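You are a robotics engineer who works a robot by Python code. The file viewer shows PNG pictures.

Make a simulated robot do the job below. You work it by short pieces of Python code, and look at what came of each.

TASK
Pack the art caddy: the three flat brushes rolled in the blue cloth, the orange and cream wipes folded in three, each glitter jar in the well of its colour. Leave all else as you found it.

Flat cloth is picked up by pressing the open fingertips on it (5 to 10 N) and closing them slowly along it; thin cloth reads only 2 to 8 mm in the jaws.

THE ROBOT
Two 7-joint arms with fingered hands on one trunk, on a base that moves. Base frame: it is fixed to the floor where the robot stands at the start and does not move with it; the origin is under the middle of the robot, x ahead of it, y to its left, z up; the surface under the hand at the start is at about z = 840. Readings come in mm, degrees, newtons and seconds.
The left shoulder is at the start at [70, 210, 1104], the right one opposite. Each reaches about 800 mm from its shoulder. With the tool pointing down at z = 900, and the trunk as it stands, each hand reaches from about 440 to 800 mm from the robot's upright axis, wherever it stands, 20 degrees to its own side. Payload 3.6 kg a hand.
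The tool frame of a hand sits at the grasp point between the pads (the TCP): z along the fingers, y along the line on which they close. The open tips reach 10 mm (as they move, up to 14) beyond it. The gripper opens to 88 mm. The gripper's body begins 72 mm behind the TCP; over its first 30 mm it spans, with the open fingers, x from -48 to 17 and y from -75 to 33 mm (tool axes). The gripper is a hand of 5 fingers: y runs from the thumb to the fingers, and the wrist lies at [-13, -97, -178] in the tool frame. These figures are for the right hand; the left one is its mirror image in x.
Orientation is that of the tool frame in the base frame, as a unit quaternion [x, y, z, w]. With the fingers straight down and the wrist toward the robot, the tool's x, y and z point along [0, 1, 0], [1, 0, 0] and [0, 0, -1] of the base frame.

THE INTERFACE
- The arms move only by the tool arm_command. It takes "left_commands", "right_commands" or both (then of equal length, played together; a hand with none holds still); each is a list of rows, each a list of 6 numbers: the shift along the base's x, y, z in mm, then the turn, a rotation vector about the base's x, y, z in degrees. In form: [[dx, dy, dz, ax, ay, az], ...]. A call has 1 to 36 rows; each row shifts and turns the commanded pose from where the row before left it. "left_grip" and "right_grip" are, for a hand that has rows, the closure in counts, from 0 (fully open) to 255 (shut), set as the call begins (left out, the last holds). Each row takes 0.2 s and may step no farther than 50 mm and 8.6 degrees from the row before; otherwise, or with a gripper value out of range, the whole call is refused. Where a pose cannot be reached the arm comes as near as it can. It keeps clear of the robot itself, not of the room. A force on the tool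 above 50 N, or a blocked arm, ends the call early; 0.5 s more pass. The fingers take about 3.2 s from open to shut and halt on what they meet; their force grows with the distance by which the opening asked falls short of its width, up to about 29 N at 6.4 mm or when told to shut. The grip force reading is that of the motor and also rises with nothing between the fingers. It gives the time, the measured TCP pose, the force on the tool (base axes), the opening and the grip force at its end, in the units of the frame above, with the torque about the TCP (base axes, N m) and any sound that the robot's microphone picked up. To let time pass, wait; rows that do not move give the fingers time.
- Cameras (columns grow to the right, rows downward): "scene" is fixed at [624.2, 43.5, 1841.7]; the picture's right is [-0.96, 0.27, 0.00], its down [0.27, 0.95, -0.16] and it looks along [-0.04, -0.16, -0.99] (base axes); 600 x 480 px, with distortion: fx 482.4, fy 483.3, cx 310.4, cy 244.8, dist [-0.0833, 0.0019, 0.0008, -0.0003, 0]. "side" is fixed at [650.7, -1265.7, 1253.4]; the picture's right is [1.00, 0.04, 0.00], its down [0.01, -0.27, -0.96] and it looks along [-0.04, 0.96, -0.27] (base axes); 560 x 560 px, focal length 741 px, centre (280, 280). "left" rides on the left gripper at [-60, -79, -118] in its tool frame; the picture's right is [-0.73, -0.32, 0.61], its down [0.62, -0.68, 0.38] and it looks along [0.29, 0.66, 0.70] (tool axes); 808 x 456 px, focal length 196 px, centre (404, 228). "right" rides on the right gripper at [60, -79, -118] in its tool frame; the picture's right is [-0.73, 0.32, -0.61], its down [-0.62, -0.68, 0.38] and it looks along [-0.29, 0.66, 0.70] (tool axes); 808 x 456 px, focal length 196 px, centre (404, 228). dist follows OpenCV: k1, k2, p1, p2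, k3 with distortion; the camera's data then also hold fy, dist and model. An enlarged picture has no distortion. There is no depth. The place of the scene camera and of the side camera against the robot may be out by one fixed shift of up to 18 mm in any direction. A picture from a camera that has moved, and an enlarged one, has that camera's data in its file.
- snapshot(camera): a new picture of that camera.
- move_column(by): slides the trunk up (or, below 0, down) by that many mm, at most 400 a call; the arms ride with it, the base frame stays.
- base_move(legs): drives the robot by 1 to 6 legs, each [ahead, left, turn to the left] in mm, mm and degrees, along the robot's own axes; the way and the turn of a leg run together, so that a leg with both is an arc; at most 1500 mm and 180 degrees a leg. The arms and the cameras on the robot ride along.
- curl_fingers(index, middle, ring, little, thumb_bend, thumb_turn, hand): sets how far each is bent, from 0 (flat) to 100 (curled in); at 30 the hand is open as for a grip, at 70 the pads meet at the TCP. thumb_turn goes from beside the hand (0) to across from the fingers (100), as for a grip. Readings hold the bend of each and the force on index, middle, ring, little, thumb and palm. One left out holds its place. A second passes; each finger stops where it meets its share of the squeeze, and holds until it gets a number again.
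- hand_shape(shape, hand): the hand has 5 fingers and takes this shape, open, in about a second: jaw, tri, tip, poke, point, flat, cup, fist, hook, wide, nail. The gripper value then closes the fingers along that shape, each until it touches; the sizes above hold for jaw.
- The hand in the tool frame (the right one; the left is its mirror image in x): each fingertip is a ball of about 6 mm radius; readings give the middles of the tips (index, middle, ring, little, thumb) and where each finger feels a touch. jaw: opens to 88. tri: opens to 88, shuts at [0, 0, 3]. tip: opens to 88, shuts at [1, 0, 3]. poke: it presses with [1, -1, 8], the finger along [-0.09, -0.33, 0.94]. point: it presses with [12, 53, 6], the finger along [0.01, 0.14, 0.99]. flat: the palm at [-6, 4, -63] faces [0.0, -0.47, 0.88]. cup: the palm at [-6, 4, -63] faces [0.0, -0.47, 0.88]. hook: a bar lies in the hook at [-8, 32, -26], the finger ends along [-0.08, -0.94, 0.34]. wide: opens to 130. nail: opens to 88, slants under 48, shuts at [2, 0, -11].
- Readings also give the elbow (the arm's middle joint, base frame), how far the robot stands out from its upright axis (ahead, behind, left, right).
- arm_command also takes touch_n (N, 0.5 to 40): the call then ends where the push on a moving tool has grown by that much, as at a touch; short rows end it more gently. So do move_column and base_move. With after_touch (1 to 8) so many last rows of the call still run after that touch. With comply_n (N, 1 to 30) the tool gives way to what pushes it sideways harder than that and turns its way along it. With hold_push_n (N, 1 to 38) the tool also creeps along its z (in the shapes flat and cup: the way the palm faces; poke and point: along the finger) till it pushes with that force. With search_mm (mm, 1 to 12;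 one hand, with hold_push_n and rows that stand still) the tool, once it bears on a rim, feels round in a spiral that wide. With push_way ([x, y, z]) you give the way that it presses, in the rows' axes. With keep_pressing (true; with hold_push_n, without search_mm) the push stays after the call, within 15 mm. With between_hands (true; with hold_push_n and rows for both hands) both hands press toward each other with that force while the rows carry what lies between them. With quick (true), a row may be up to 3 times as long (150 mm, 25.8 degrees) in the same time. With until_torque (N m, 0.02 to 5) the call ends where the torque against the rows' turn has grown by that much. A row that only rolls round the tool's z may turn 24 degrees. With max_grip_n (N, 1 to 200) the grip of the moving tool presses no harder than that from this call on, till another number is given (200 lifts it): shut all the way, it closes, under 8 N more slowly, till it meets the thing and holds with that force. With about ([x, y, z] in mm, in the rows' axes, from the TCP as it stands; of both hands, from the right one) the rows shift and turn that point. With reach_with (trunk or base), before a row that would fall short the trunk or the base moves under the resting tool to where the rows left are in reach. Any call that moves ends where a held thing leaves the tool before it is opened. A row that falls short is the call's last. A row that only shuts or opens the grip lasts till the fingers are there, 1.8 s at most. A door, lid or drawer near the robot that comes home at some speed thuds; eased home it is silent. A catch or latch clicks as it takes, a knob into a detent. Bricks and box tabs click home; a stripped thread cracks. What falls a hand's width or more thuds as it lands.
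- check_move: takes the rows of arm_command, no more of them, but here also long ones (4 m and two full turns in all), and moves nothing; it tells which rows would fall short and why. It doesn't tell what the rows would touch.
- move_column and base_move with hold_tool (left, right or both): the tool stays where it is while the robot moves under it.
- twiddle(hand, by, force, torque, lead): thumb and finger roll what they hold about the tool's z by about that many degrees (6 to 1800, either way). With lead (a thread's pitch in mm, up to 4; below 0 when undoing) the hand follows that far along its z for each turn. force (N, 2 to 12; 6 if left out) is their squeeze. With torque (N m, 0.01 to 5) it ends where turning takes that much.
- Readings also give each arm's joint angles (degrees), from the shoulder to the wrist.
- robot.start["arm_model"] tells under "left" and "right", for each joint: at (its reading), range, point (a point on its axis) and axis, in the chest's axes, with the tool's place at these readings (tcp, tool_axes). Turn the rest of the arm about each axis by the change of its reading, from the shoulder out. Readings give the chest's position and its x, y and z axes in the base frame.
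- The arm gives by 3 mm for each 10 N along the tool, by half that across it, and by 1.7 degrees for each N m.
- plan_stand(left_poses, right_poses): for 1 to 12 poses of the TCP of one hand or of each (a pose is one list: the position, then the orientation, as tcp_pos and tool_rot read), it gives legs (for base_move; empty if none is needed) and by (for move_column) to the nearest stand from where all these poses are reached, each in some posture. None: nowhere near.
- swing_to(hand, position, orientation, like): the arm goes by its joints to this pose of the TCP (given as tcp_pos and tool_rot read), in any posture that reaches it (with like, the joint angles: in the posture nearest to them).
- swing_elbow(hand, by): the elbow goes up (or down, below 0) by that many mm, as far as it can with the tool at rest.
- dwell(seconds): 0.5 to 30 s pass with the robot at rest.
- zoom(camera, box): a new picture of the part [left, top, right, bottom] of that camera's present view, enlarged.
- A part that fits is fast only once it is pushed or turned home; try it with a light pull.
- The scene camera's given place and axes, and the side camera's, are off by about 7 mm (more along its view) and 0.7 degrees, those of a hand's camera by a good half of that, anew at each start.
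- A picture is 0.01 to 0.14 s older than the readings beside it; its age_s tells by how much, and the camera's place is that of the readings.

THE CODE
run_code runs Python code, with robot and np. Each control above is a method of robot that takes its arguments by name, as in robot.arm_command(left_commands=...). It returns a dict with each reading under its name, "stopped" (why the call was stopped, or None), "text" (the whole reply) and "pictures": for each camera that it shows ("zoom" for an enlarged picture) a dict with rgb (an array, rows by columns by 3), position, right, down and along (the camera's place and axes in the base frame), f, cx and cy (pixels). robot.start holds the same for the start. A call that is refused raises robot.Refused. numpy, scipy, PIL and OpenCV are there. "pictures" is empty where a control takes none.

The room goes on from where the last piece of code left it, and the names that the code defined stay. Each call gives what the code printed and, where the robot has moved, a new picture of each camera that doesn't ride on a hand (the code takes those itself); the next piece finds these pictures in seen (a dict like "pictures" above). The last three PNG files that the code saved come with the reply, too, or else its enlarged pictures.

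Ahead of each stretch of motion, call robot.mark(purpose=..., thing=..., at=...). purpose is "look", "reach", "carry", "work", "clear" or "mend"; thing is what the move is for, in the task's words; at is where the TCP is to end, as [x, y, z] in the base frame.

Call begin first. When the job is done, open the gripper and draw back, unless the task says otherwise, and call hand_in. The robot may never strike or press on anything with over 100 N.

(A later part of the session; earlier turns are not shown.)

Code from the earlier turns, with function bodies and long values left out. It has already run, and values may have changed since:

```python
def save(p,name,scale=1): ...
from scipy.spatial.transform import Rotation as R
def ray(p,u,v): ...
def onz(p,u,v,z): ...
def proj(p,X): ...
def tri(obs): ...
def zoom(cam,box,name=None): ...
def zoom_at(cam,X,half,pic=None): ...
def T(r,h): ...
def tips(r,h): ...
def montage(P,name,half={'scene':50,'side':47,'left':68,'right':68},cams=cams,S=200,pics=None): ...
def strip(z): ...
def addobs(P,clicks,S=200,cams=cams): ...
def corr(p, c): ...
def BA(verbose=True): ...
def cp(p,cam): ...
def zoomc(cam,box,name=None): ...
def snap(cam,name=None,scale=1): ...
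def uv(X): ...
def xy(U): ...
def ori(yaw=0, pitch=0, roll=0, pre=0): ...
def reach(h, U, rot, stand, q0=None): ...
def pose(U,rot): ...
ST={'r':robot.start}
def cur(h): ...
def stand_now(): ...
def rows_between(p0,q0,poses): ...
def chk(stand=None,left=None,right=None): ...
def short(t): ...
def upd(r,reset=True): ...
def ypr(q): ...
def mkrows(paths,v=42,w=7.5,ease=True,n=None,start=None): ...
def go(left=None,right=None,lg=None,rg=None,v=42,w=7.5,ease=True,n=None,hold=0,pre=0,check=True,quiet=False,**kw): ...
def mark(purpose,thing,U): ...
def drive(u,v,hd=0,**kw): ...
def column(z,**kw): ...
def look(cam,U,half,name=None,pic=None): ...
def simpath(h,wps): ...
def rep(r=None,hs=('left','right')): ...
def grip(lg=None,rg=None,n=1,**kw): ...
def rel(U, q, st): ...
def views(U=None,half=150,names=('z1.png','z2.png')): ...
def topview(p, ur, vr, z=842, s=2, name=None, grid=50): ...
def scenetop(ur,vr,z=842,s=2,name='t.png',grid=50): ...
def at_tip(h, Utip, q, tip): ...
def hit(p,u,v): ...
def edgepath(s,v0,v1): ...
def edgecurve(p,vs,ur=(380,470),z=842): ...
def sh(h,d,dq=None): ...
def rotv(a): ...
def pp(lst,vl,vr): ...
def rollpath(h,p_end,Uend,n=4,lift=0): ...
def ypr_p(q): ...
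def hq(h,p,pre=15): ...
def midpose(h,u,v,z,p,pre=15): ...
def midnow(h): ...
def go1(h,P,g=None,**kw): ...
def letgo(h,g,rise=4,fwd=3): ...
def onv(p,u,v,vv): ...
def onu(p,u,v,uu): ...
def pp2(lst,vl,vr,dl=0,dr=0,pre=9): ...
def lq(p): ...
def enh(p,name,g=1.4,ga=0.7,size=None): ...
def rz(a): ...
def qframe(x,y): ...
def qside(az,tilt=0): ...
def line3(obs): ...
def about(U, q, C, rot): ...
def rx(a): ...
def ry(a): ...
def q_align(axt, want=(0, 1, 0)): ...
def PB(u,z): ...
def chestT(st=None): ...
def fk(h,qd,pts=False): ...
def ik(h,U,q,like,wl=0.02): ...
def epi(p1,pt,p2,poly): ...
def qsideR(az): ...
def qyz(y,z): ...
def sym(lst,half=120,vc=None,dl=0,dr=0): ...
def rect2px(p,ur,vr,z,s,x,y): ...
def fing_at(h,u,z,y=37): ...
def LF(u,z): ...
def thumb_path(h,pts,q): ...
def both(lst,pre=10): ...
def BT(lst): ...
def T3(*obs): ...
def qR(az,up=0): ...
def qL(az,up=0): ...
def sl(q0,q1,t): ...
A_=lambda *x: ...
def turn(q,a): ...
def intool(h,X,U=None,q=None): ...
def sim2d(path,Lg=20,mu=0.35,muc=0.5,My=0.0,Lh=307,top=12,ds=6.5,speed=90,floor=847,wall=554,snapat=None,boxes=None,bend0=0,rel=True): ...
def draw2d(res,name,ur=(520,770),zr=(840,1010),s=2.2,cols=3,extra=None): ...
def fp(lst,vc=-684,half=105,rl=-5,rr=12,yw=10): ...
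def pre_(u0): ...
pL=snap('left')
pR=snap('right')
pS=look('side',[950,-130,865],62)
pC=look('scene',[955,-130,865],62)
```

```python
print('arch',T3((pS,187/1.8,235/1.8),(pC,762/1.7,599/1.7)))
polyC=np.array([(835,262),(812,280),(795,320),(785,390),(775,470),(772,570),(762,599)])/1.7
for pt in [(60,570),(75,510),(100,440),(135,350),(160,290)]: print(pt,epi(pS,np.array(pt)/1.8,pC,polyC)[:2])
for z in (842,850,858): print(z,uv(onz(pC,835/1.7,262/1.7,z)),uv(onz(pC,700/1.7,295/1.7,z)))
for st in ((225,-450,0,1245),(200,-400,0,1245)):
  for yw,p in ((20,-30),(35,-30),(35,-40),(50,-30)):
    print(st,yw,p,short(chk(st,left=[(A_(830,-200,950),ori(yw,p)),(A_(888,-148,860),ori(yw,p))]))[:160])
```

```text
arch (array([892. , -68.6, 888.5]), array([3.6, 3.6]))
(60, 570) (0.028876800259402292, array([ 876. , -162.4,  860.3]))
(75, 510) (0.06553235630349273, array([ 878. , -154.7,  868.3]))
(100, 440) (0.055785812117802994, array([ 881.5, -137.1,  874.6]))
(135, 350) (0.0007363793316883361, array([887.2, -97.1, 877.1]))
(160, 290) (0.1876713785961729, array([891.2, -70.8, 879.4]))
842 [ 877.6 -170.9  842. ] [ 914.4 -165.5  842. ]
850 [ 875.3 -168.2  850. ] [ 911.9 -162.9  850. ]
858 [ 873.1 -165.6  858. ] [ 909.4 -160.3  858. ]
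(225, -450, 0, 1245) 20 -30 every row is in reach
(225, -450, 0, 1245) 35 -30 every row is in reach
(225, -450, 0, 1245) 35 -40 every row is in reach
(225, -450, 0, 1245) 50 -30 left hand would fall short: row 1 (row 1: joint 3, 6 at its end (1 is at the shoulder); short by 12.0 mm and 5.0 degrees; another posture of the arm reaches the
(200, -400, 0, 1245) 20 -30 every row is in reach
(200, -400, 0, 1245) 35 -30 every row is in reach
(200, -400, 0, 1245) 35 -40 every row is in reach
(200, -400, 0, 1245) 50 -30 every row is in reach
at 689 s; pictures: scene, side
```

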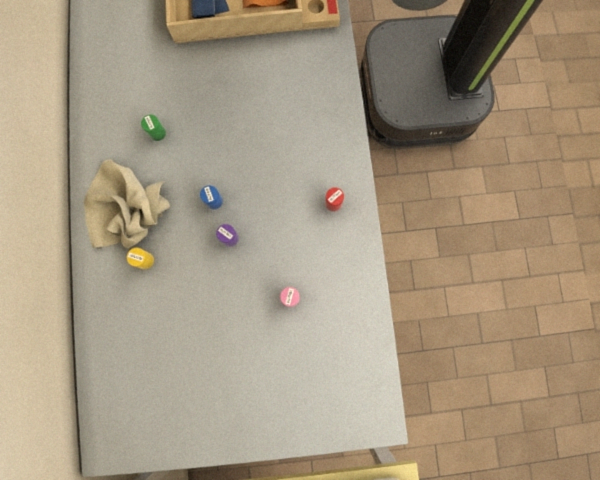

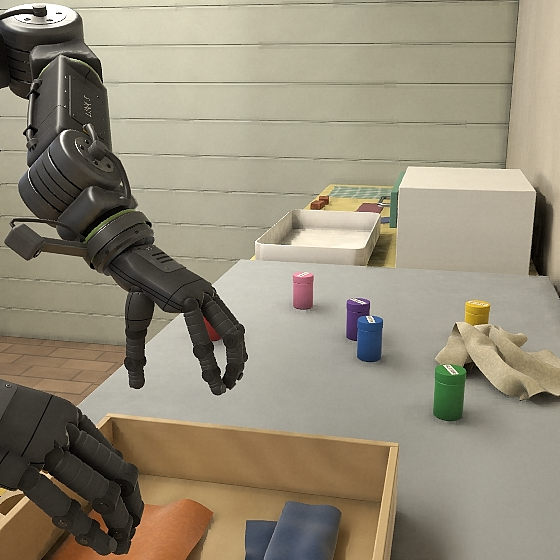

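```python
mark('reach','cream wipe',[830,-190,915])
r=drive(200,-420)
r=go(left=[(A_(828,-192,918),ori(25,-30))],lg=135,v=25)
pL=look('left',[885,-150,860],90); enh(pL,'a.png',1.0,1.0,1.3)
pR=look('right',[885,-150,860],60); enh(pR,'b.png',1.0,1.0,1.3)
pC=look('scene',[860,-170,865],60); enh(pC,'c.png',1.1,1.0,1.5)
```

```text
stand [ 200.3 -418.6   -0.3 1245.3]
  >> stops so far 1, the hardest at 97 N
L t=691.7 uv [ 785.2 -309.5  989.8] ypr [-9.6 -7.8 -5.1] F [ 0.1  0.1 -0.7] w 76.2 g 0.1 ff [0.1, 0.0, 0.0, 0.0, 0.0, 0.1] q [98, 39, -118, 104, 42, -45, 85] elz 1268.0
R t=691.7 uv [ 786.  -519.8  989. ] ypr [10.4 -8.  12. ] F [ 0.7 -0.3 -0.3] w 73.8 g 0.0 ff [0.0, 0.0, 0.0, 0.0, 0.0, 0.1] q [69, 44, -80, 103, 43, -52, 62] elz 1163.0
  >> stops so far 1, the hardest at 97 N
L t=693.7 uv [ 827.4 -192.2  918. ] ypr [ 24.9 -29.8   0.1] F [-0.8  0.2 -0.3] w 41.8 g 0.1 ff [0.0, 0.0, 0.0, 0.0, 0.0, 0.0] q [79, 36, -116, 93, 6, -76, 119] elz 1184.0
at 694 s; pictures: scene, side, a.png, b.png, c.png
```

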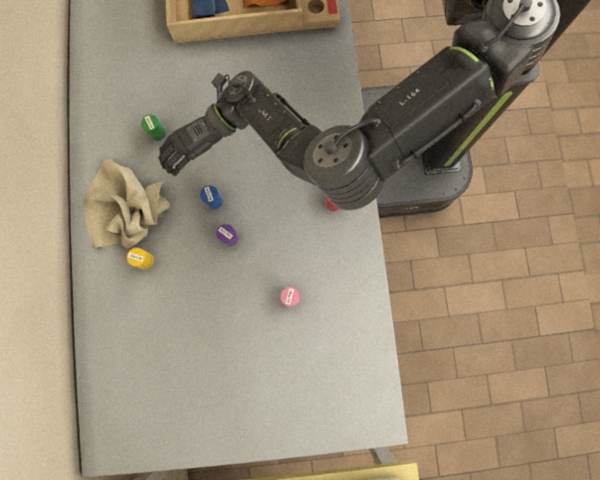

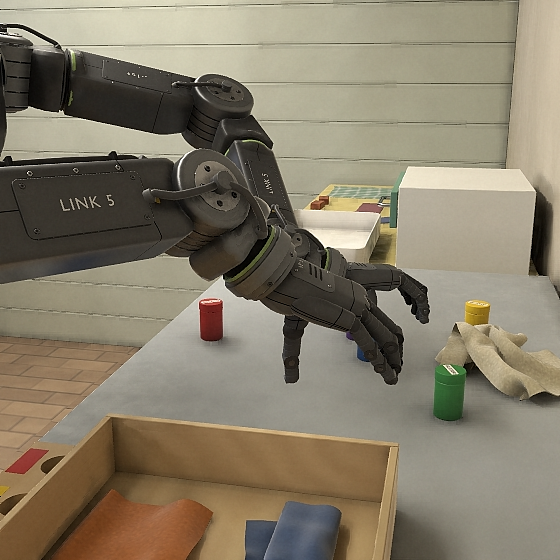

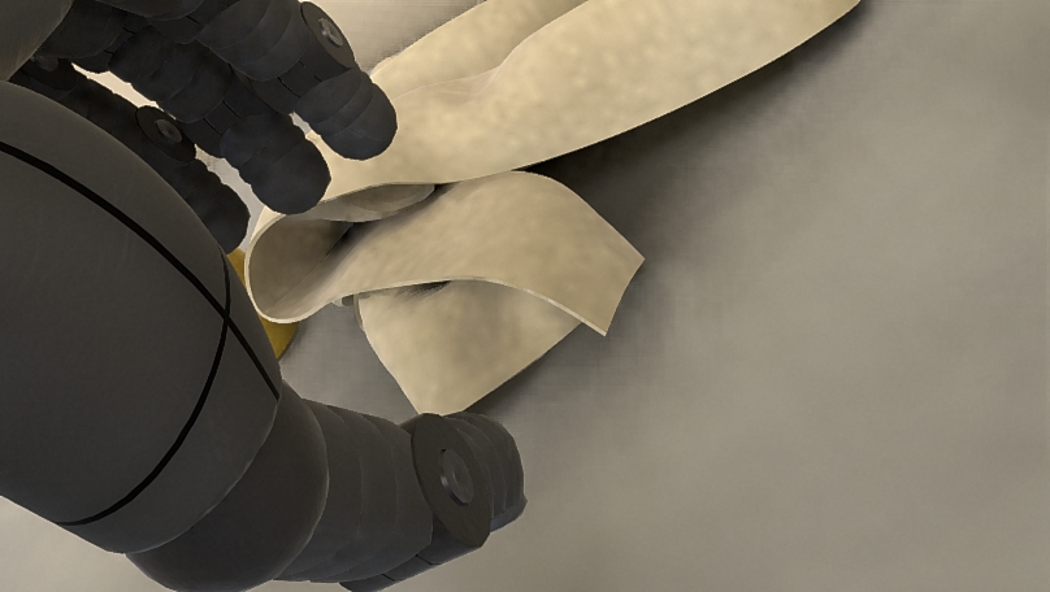

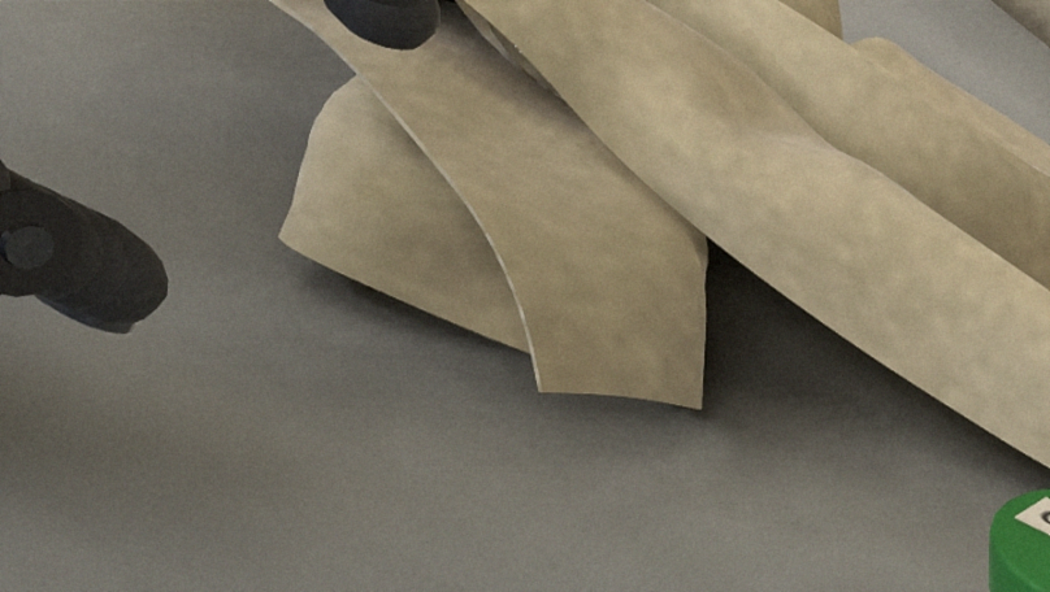

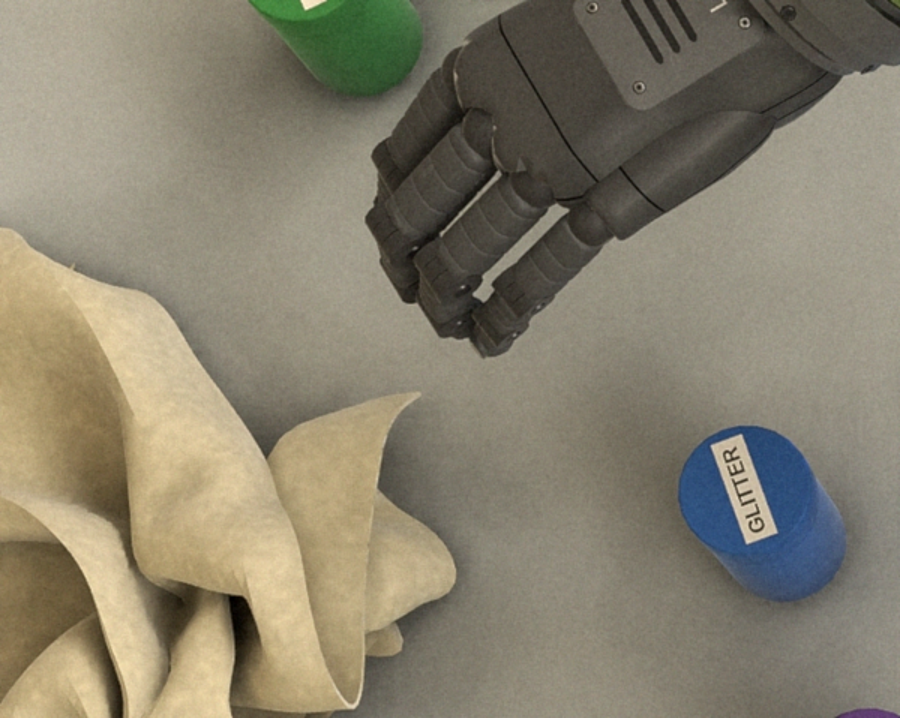

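```python
k=1.3
print('K1',T3((pL,605/k,335/k),(pR,540/k,391/k),(pC,419/1.5,395/1.5)))
print('turn',T3((pL,644/k,260/k),(pR,702/k,408/k)))
print('fold top',T3((pL,520/k,172/k),(pR,707/k,250/k)))
polyR=np.array([(540,391),(531,345),(517,295),(492,240),(455,190),(405,128),(355,70),(310,30),(272,2)])/k
for pt in [(570,311),(530,289),(480,277),(420,281),(350,294),(300,320)]: print('long',pt,epi(pL,np.array(pt)/k,pR,polyR)[:2])
polyR=np.array([(280,238),(330,268),(400,300),(470,328),(530,353),(620,385)])/k
for pt in [(580,323),(530,363),(470,408)]: print('under',pt,epi(pL,np.array(pt)/k,pR,polyR)[:2])
print('lobe',T3((pR,280/k,238/k),(pC,455/1.5,572/1.5)))
polyR=np.array([(455,0),(520,65),(600,140),(660,198),(707,238),(800,305),(900,368),(1050,468)])/k
for pt in [(440,183),(520,169),(600,142),(700,98)]: print('over',pt,epi(pL,np.array(pt)/k,pR,polyR)[:2])
```

```text
K1 (array([ 874.8, -167. ,  854.4]), array([0.3, 0.4, 0.3]))
turn (array([ 903.5, -163.3,  844.9]), array([0.5, 0.5]))
fold top (array([ 921. , -141.7,  864.5]), array([1.7, 1.7]))
long (570, 311) (0.06959655931445534, array([ 876.7, -163.5,  860.7]))
long (530, 289) (0.08122929366856067, array([ 878.7, -158.3,  867.4]))
long (480, 277) (0.053542299683837204, array([ 880.9, -148.7,  872.7]))
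long (420, 281) (0.03489207168713201, array([ 883.6, -132.2,  875.3]))
long (350, 294) (0.005970290370826549, array([ 888.2, -106.9,  875.7]))
long (300, 320) (0.3588966284230504, array([893.3, -79.3, 870.2]))
under (580, 323) (0.018084720426203616, array([ 911.3, -128.5,  826. ]))
under (530, 363) (0.0028640030052320023, array([ 894.7, -124.1,  834. ]))
under (470, 408) (0.0015201761260356587, array([ 884. , -110.3,  836.1]))
lobe (array([ 868.9, -114.7,  849.5]), array([0.3, 0.3]))
over (440, 183) (0.02391029283773815, array([ 909.7, -131.4,  879.3]))
over (520, 169) (0.06884896046154265, array([ 917.1, -145. ,  869.3]))
over (600, 142) (0.03292498166143691, array([ 928.9, -157.7,  859.7]))
over (700, 98) (0.13937356080030816, array([ 944. , -175.8,  850. ]))
at 694 s; pictures: none, as the robot has not moved
```

```python
for yw,p in ((28,-48),(22,-46),(18,-45)):
    q=ori(yw,p); d=A_(np.cos(np.radians(yw)),np.sin(np.radians(yw)),0)
    U1,_=at_tip('left',A_(881,-149,851.5),q,[0,-24,3])
    print(yw,p,U1,short(chk(None,left=[(U1-35*d+[0,0,3],q),(U1,q),(U1+[-30,-30,150],ori(15,-40)),(A_(760,-250,1290),ori(20,-44))]))[:300])
```

```text
28 -48 [ 893.2 -142.5  871.3] every row is in reach
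22 -46 [ 894.5 -143.6  870.8] every row is in reach
18 -45 [ 895.1 -144.4  870.6] every row is in reach
at 694 s; pictures: scene, side
```

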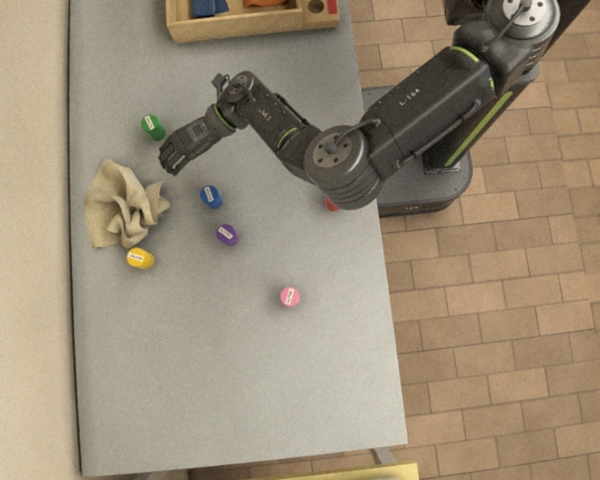

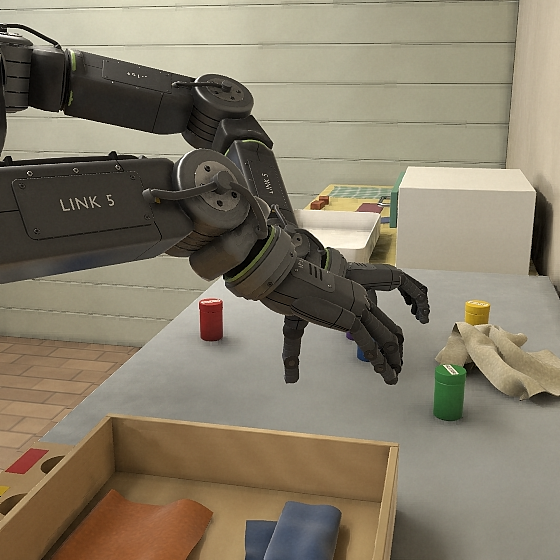

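```python
yw,p=28,-47
q=ori(yw,p); d=A_(np.cos(np.radians(yw)),np.sin(np.radians(yw)),0)
U1,_=at_tip('left',A_(881,-149,851.5),q,[0,-24,3])
mark('reach','cream wipe corner',U1)
r=go(left=[(U1-32*d+[0,0,4],q),(U1,q)],lg=157,v=14,touch_n=8)
print([uv(t) for t in tips(ST['r'],'left')])
pL=look('left',[885,-150,865],90); enh(pL,'a.png',1.1,0.9,1.3)
pR=look('right',[885,-150,865],50); enh(pR,'b.png',1.1,0.9,1.3)
pC=look('scene',[830,-170,865],70); enh(pC,'c.png',1.1,1.0,1.5)
```

```text
>> stops so far 1, the hardest at 97 N
L t=698.4 uv [ 893.3 -142.2  871.1] ypr [ 28.  -46.8   0.2] F [-2.2  0.1 -0.6] w 34.3 g 0.1 ff [0.0, 0.1, 0.0, 0.0, 0.1, 0.0] q [66, 25, -116, 60, -12, -70, 132] elz 1118.0
[array([ 910.8, -138.4,  884.7]), array([ 904.6, -125.6,  886.1]), array([ 897. , -114.2,  889.3]), array([ 884.5, -106.3,  896.4]), array([ 880.4, -148.6,  853.5])]
at 698 s; pictures: scene, side, a.png, b.png, c.png
```

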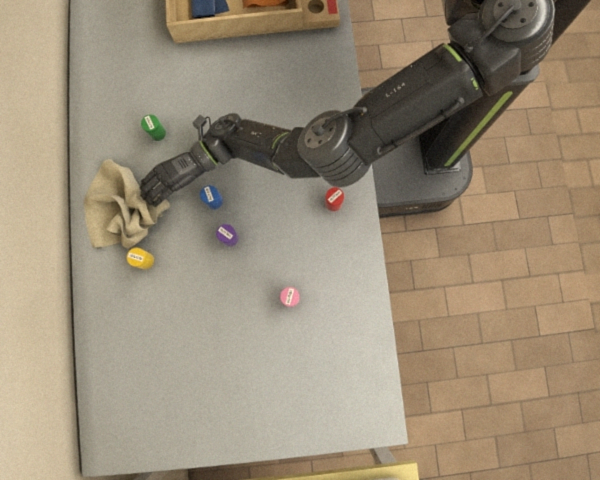

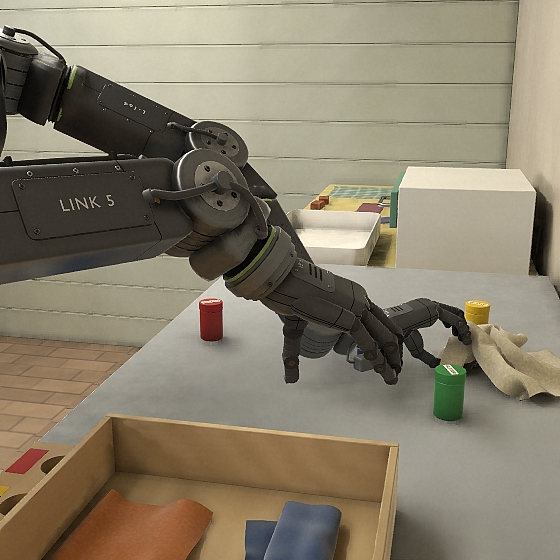

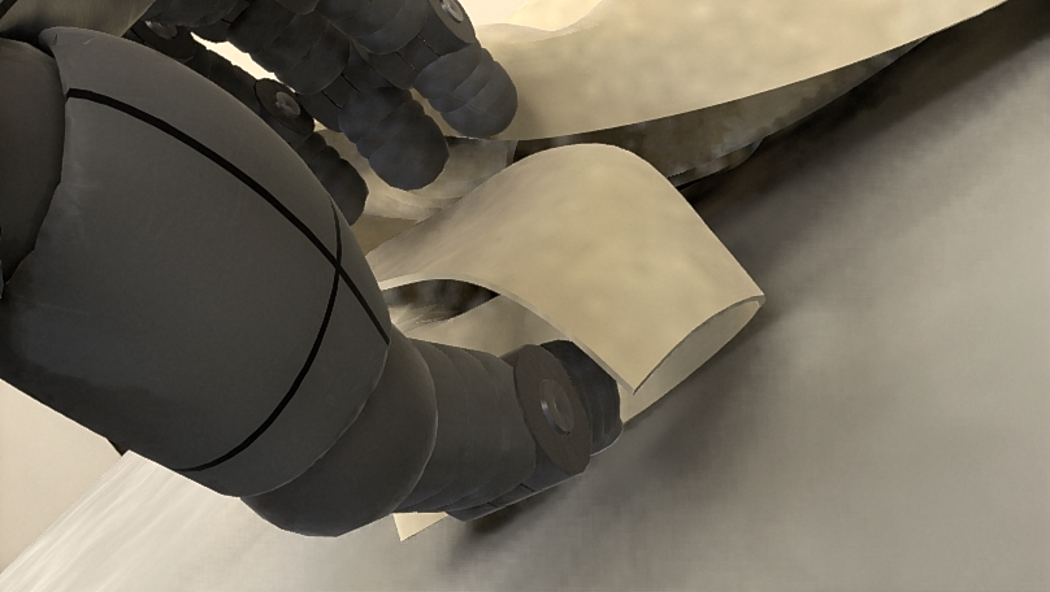

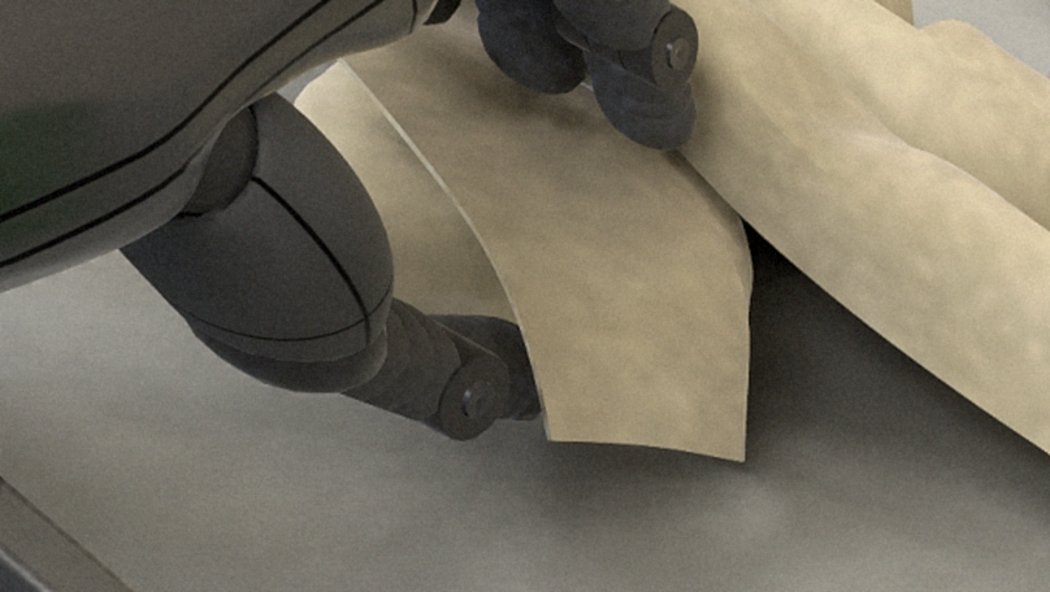

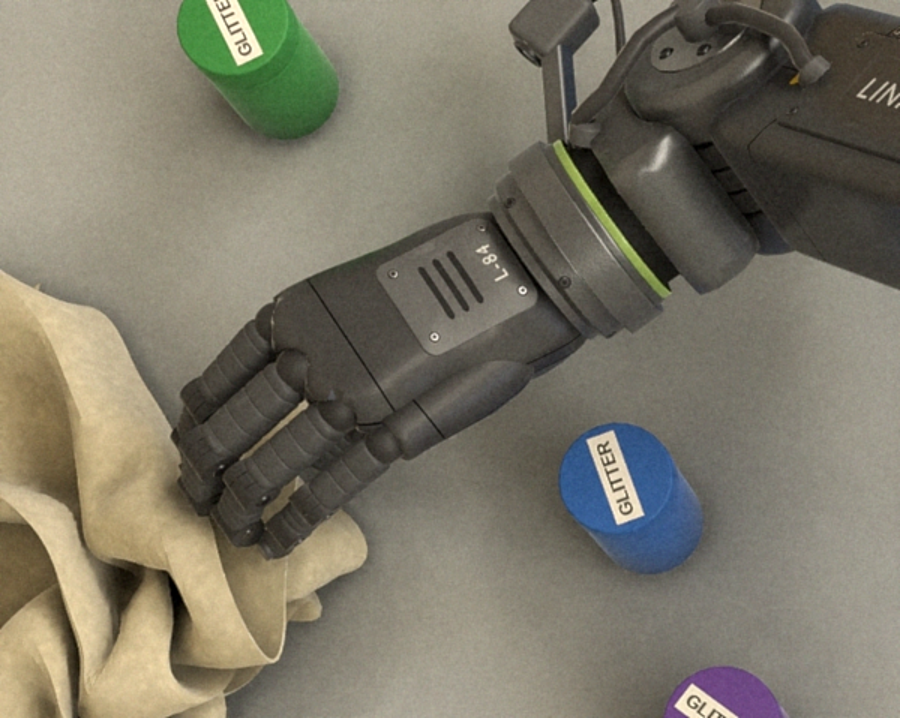

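```python
U2=U1+[2,-7,-1.5]
r=go(left=[(U2,q)],lg=255,max_grip_n=7,n=5,hold=6)
pL=look('left',[885,-150,865],90); enh(pL,'a.png',1.1,0.9,1.3)
pR=look('right',[885,-150,865],50); enh(pR,'b.png',1.1,0.9,1.3)
```

```text
>> left_mean force [-1.52, 1.05, -0.5]
  >> right_mean force [0.88, -0.4, -0.29]
  >> stops so far 1, the hardest at 97 N
L t=702.4 uv [ 895.7 -149.5  869.2] ypr [ 28.  -46.8   0.2] F [-1.8  1.1 -0.5] w 0.0 g 7.5 ff [0.0, 0.0, 0.1, 0.0, 0.0, 0.0] q [66, 24, -116, 58, -12, -70, 132] elz 1115.0
at 702 s; pictures: scene, side, a.png, b.png
```

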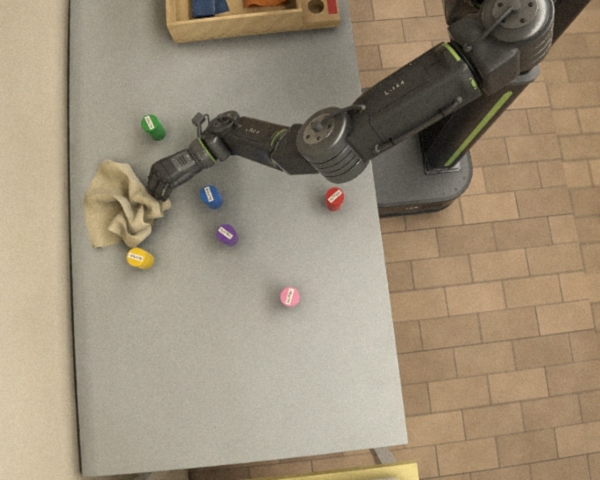

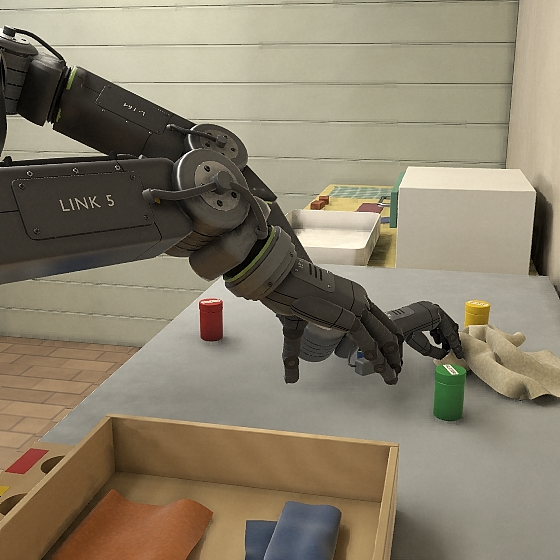

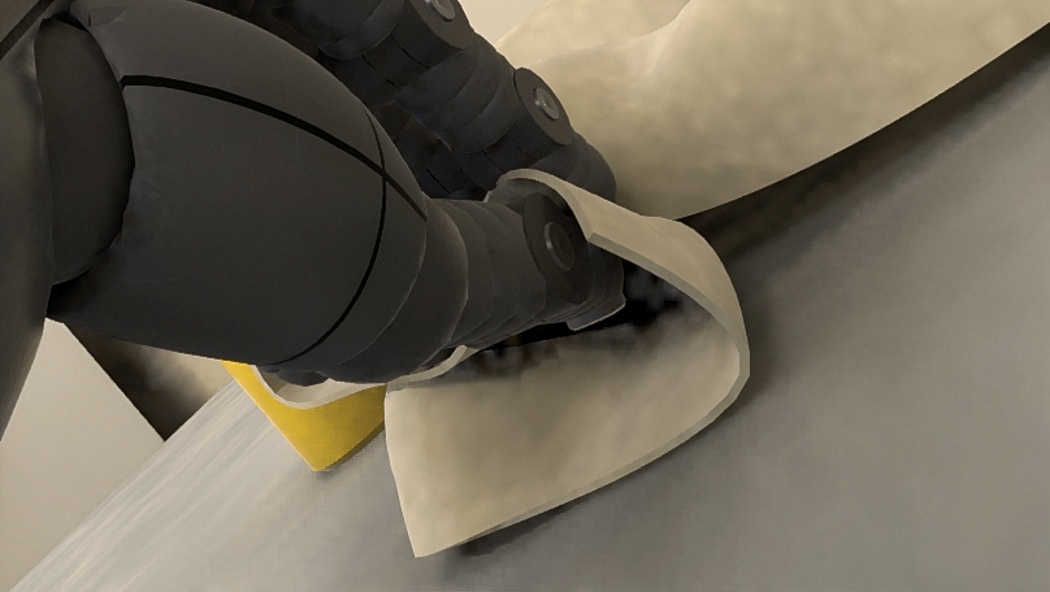

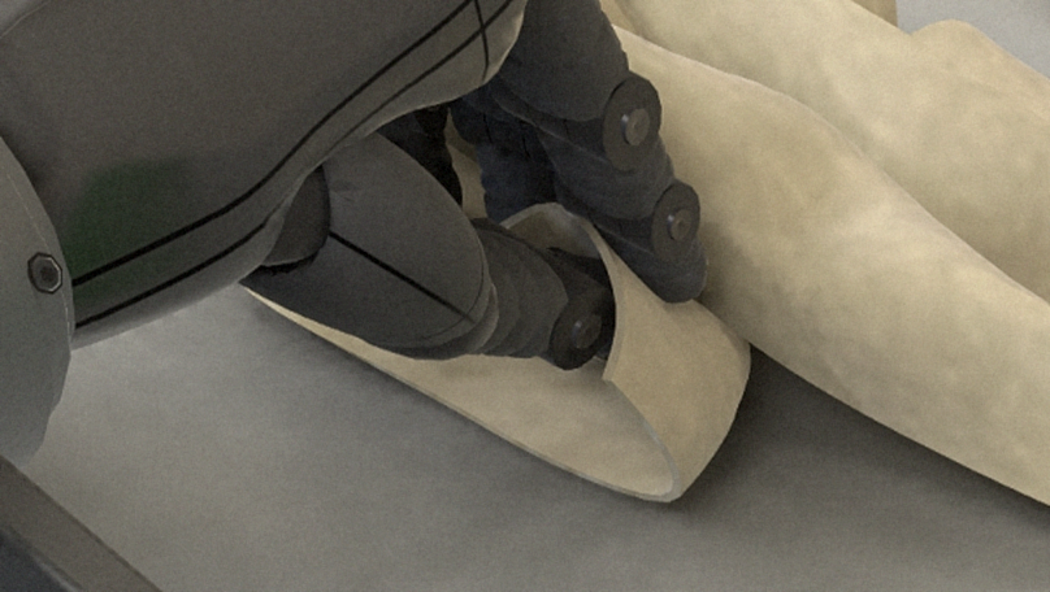

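```python
r=grip(lg=255,max_grip_n=12,n=1)
mark('carry','cream wipe',[860,-170,1310])
r=go(left=[(A_(900,-156,940),ori(22,-44)),(A_(910,-162,1100),ori(10,-42)),(A_(900,-165,1230),ori(0,-45)),(A_(860,-170,1320),ori(0,-48))],v=24,hold=3)
pS=look('side',[860,-170,1120],170); enh(pS,'a.png',1.0,1.0,1.6)
pL=snap('left'); enh(pL,'b.png',1.0,1.0,1.4)
```

```text
>> left_mean force [-1.52, 1.02, -0.5]
  >> right_mean force [0.87, -0.38, -0.3]
  >> stops so far 1, the hardest at 97 N
L t=703.1 uv [ 895.7 -149.5  869.2] ypr [ 28.  -46.8   0.2] F [-1.7  0.6 -0.6] w 0.0 g 11.8 ff [0.0, 0.0, 0.0, 0.0, 0.1, 0.1] q [66, 24, -116, 58, -12, -70, 132] elz 1115.0
  >> left_mean force [-0.88, 0.71, -1.11]
  >> right_mean force [0.58, -0.19, -0.2]
  >> stops so far 1, the hardest at 97 N
L t=709.1 uv [ 860.4 -170.8 1320.1] ypr [ -0.2 -48.    0.1] F [-1.   0.5 -0.7] w 0.0 g 11.9 ff [0.0, 0.0, 0.0, 0.1, 0.0, 0.1] q [125, 56, -112, 104, 29, -46, 82] elz 1349.0
at 710 s; pictures: scene, side, a.png, b.png
```

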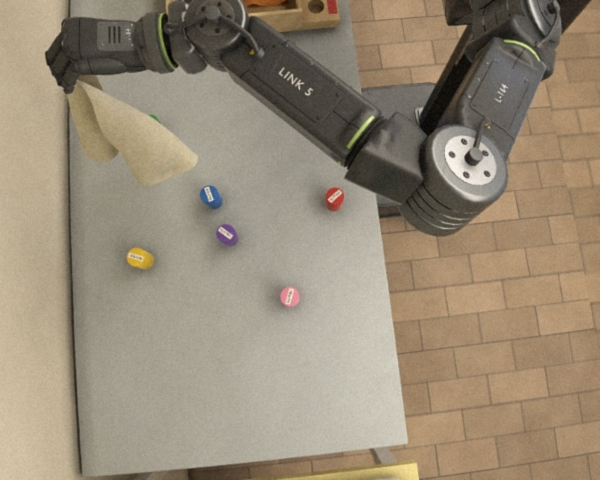

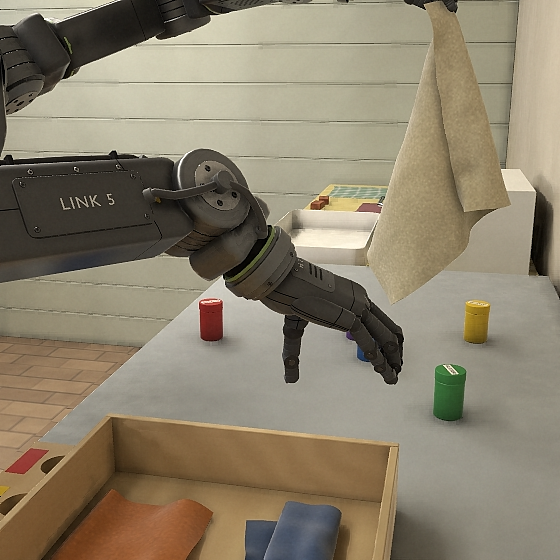

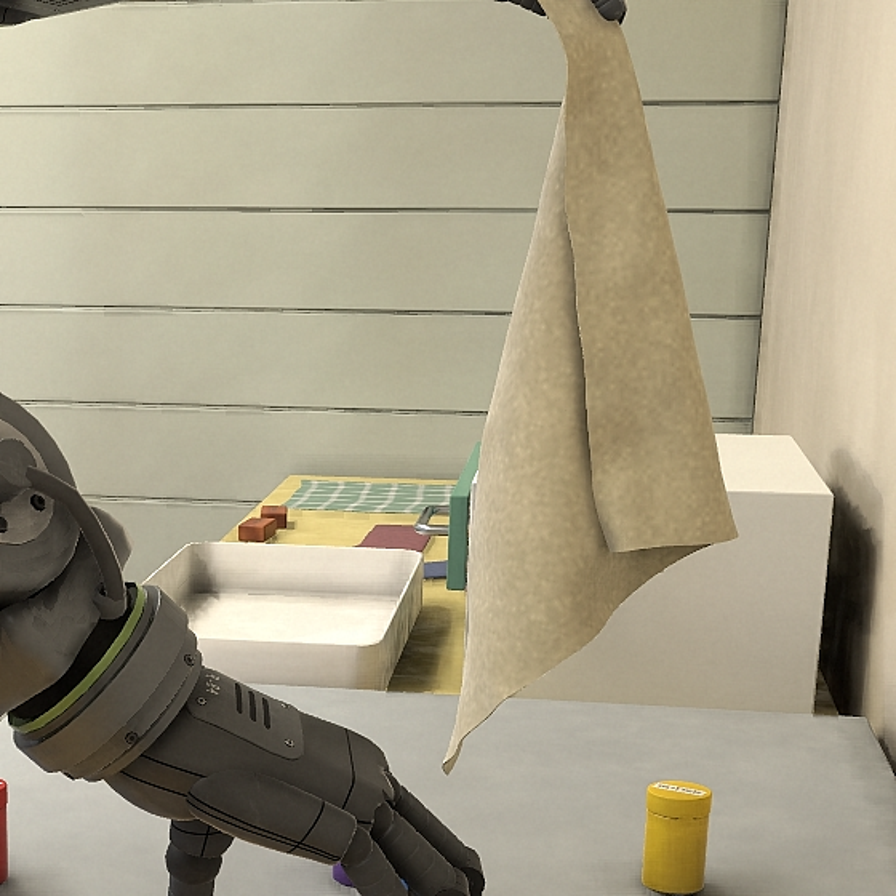

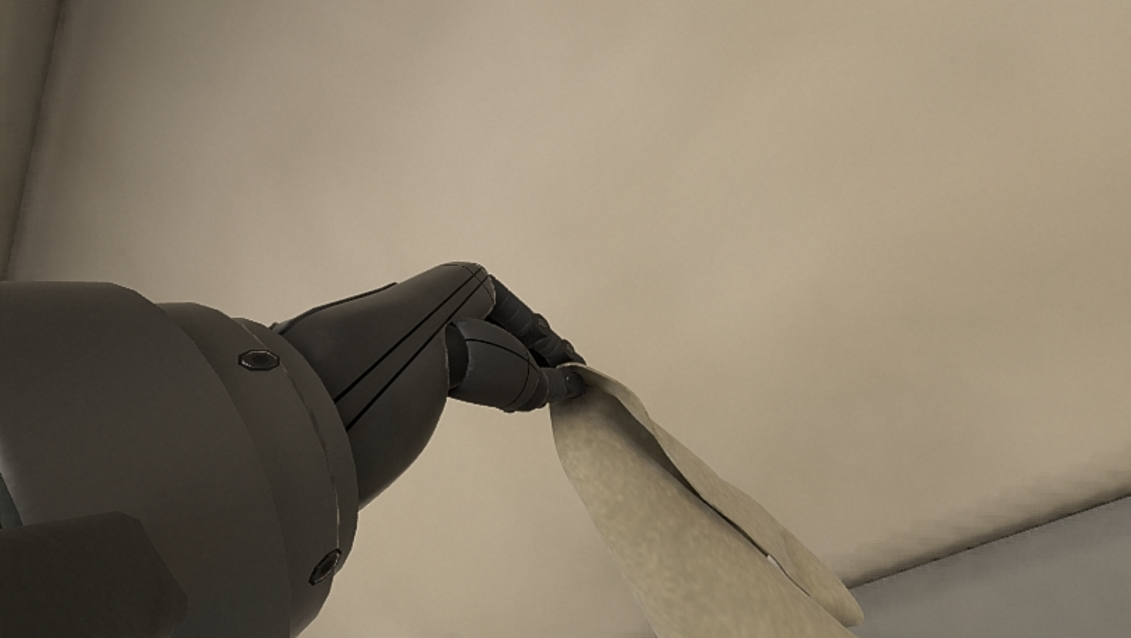

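```python
pS=look('side',[865,-190,1040],95); enh(pS,'a.png',1.0,1.0,1.5)
pL=snap('left')
pR=snap('right'); enh(pR,'b.png',1.0,1.0,1.4)
pC=look('scene',[850,-170,1080],90); enh(pC,'c.png',1.05,1.0,1.6)
```

```text
at 713 s; pictures: a.png, b.png, c.png
```

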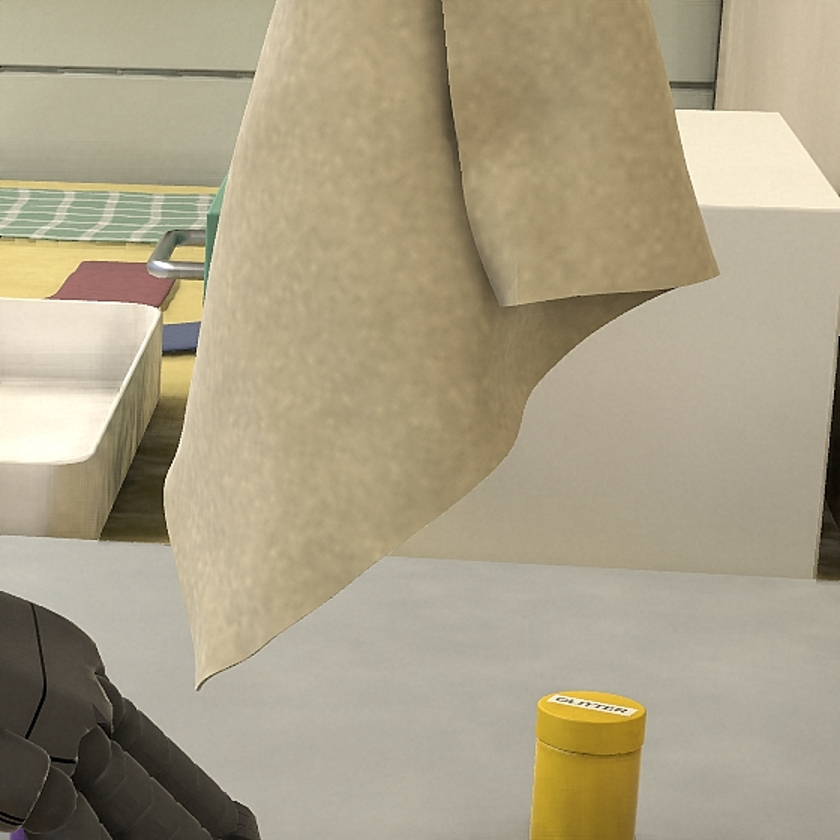

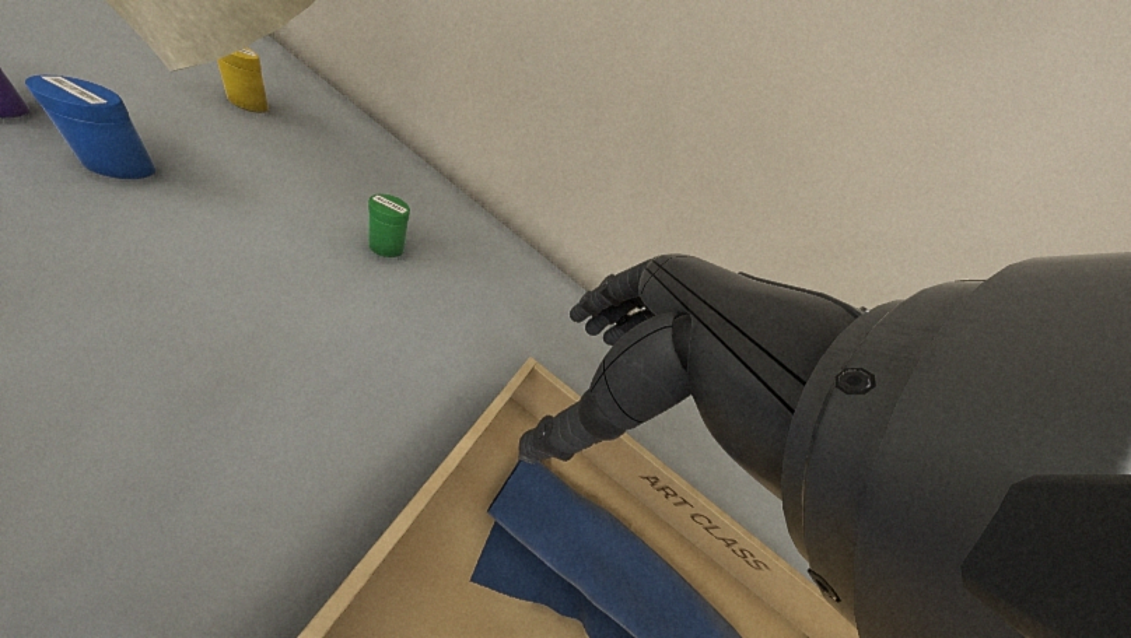

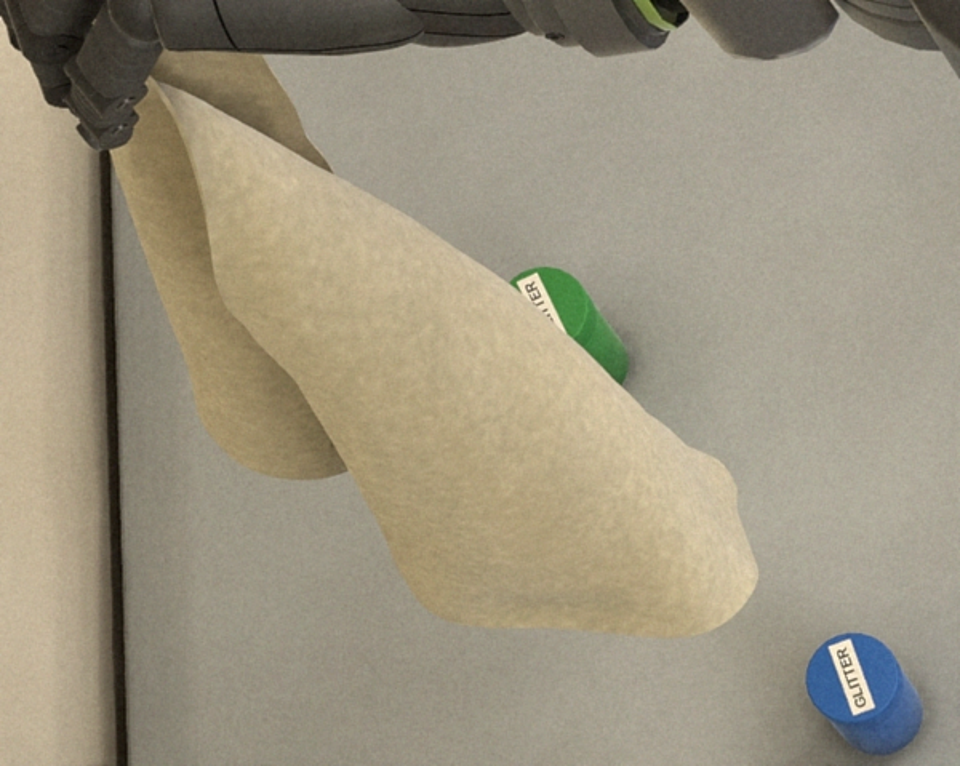

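```python
HL=cur('left')[0]
polyL=np.array([(565,365),(620,400),(680,465),(740,525),(772,560),(800,590),(850,626),(863,615)])/1.4
print(epi(pS,np.array((507,306))/1.5,pL,polyL))
for v in (-180,-200,-220): print(onv(pS,507/1.5,306/1.5,v),onv(pS,719/1.5,275/1.5,v))
print('low',T3((pS,198/1.5,690/1.5),(pR,171/1.4,70/1.4)))
K=A_(882,-200,1080)
for yw,Hn in ((30,A_(780,-220,1320)),(40,A_(780,-200,1320)),(50,A_(760,-170,1320))):
    Kn=Hn+R.from_euler('z',yw,degrees=True).apply(K-HL); qn=qR(yw+5,0); zt=uv(qn.apply([0,0,1])); Pn=Kn+18*zt+[0,0,17]
    q1=ori(10,-36,8)
    print(yw,Pn,short(chk(None,left=[(Hn,ori(yw,-48)),(Hn,ori(yw,-48)),(A_(770,-250,1300),ori(15,-42,-10)),(A_(740,-314,1255),ori(-10,-36,-20))],right=[(Pn-60*zt,qn),(Pn,qn),(A_(770,-390,1150),sl(qn,q1,0.5)),(A_(740,-524,1255),q1)]))[:250])
```

```text
(5.036330719684746, array([ 890.6, -193.1, 1078.2]), array([607.1, 447.1]))
[ 886.8 -180.  1072.9] [ 944.1 -180.  1084.1]
[ 886.4 -200.  1076.6] [ 942.5 -200.  1087.5]
[ 886.  -220.  1080.2] [ 940.9 -220.  1090.9]
low (array([ 803.8, -180. ,  952.5]), array([0.2, 0.2]))
30 [ 828.  -224.2 1096.9] every row is in reach
40 [ 828.  -195.8 1096.9] left hand would fall short: row 1, 2 (row 1: joint 3, 6 at its end (1 is at the shoulder); short by 4.0 mm and 2.0 degrees; another posture of the arm reaches the last po
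50 [ 806.5 -157.5 1096.9] left hand would fall short: row 1, 2, 3, 4 (row 1: the arm would meet the robot's body; short by 13.0 mm and 6.0 degrees; another posture of the arm reaches the last pose | right hand would fall short: row 1, 3 (row 1: the arm would meet the other ar
at 713 s; pictures: scene, side
```

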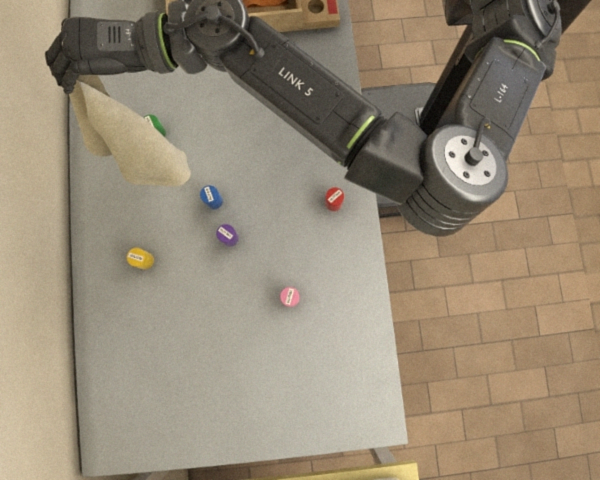

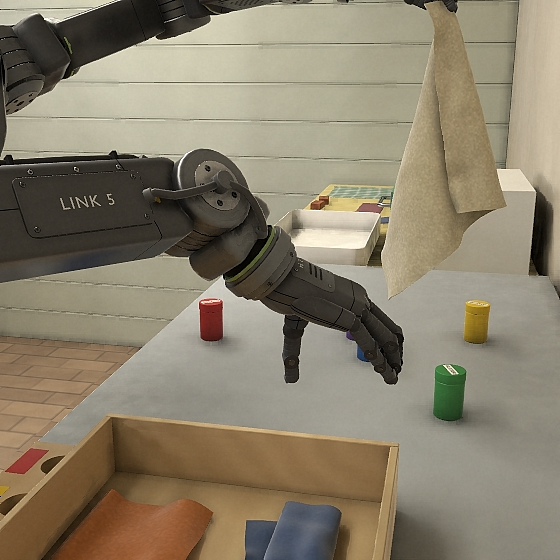

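```python
yw=15; Hn=A_(790,-220,1320)
Kn=Hn+R.from_euler('z',yw,degrees=True).apply(A_(886,-198,1077)-HL); qn=qR(58,0); zt=uv(qn.apply([0,0,1]))
mark('reach','cream wipe second corner',Kn+18*zt+[0,0,17])
r=go(left=[(Hn,ori(yw,-48))],right=[(Kn-70*zt+[0,0,15],qn)],rg=150,v=20,w=5.5,hold=8)
pS=look('side',Kn,70); enh(pS,'a.png',1.0,1.0,1.5)
pR=look('right',Kn,110); enh(pR,'b.png',1.1,0.9,1.3)
pL=look('left',Kn,110); enh(pL,'c.png',1.1,0.9,1.3)
print(Kn)
```

```text
>> left_mean force [-0.95, 0.59, -0.67]
  >> right_mean force [-0.3, 0.06, -0.86]
  >> stops so far 1, the hardest at 97 N
L t=718.5 uv [ 790.8 -220.4 1319.9] ypr [ 15.  -47.8  -0.1] F [-1.2  0.5 -0.7] w 0.0 g 12.1 ff [0.1, 0.1, 0.1, 0.1, 0.0, 0.0] q [134, 45, -117, 120, 32, -79, 98] elz 1398.0
R t=718.5 uv [ 785.3 -298.9 1092.4] ypr [-32.1   0.2  89.6] F [-0.6  0.2 -0.8] w 36.4 g 0.1 ff [0.1, 0.0, 0.0, 0.1, 0.0, 0.0] q [27, 0, -45, 97, -33, -39, 136] elz 981.0
[ 821.7 -239.6 1076.9]
at 719 s; pictures: scene, side, a.png, b.png, c.png
```

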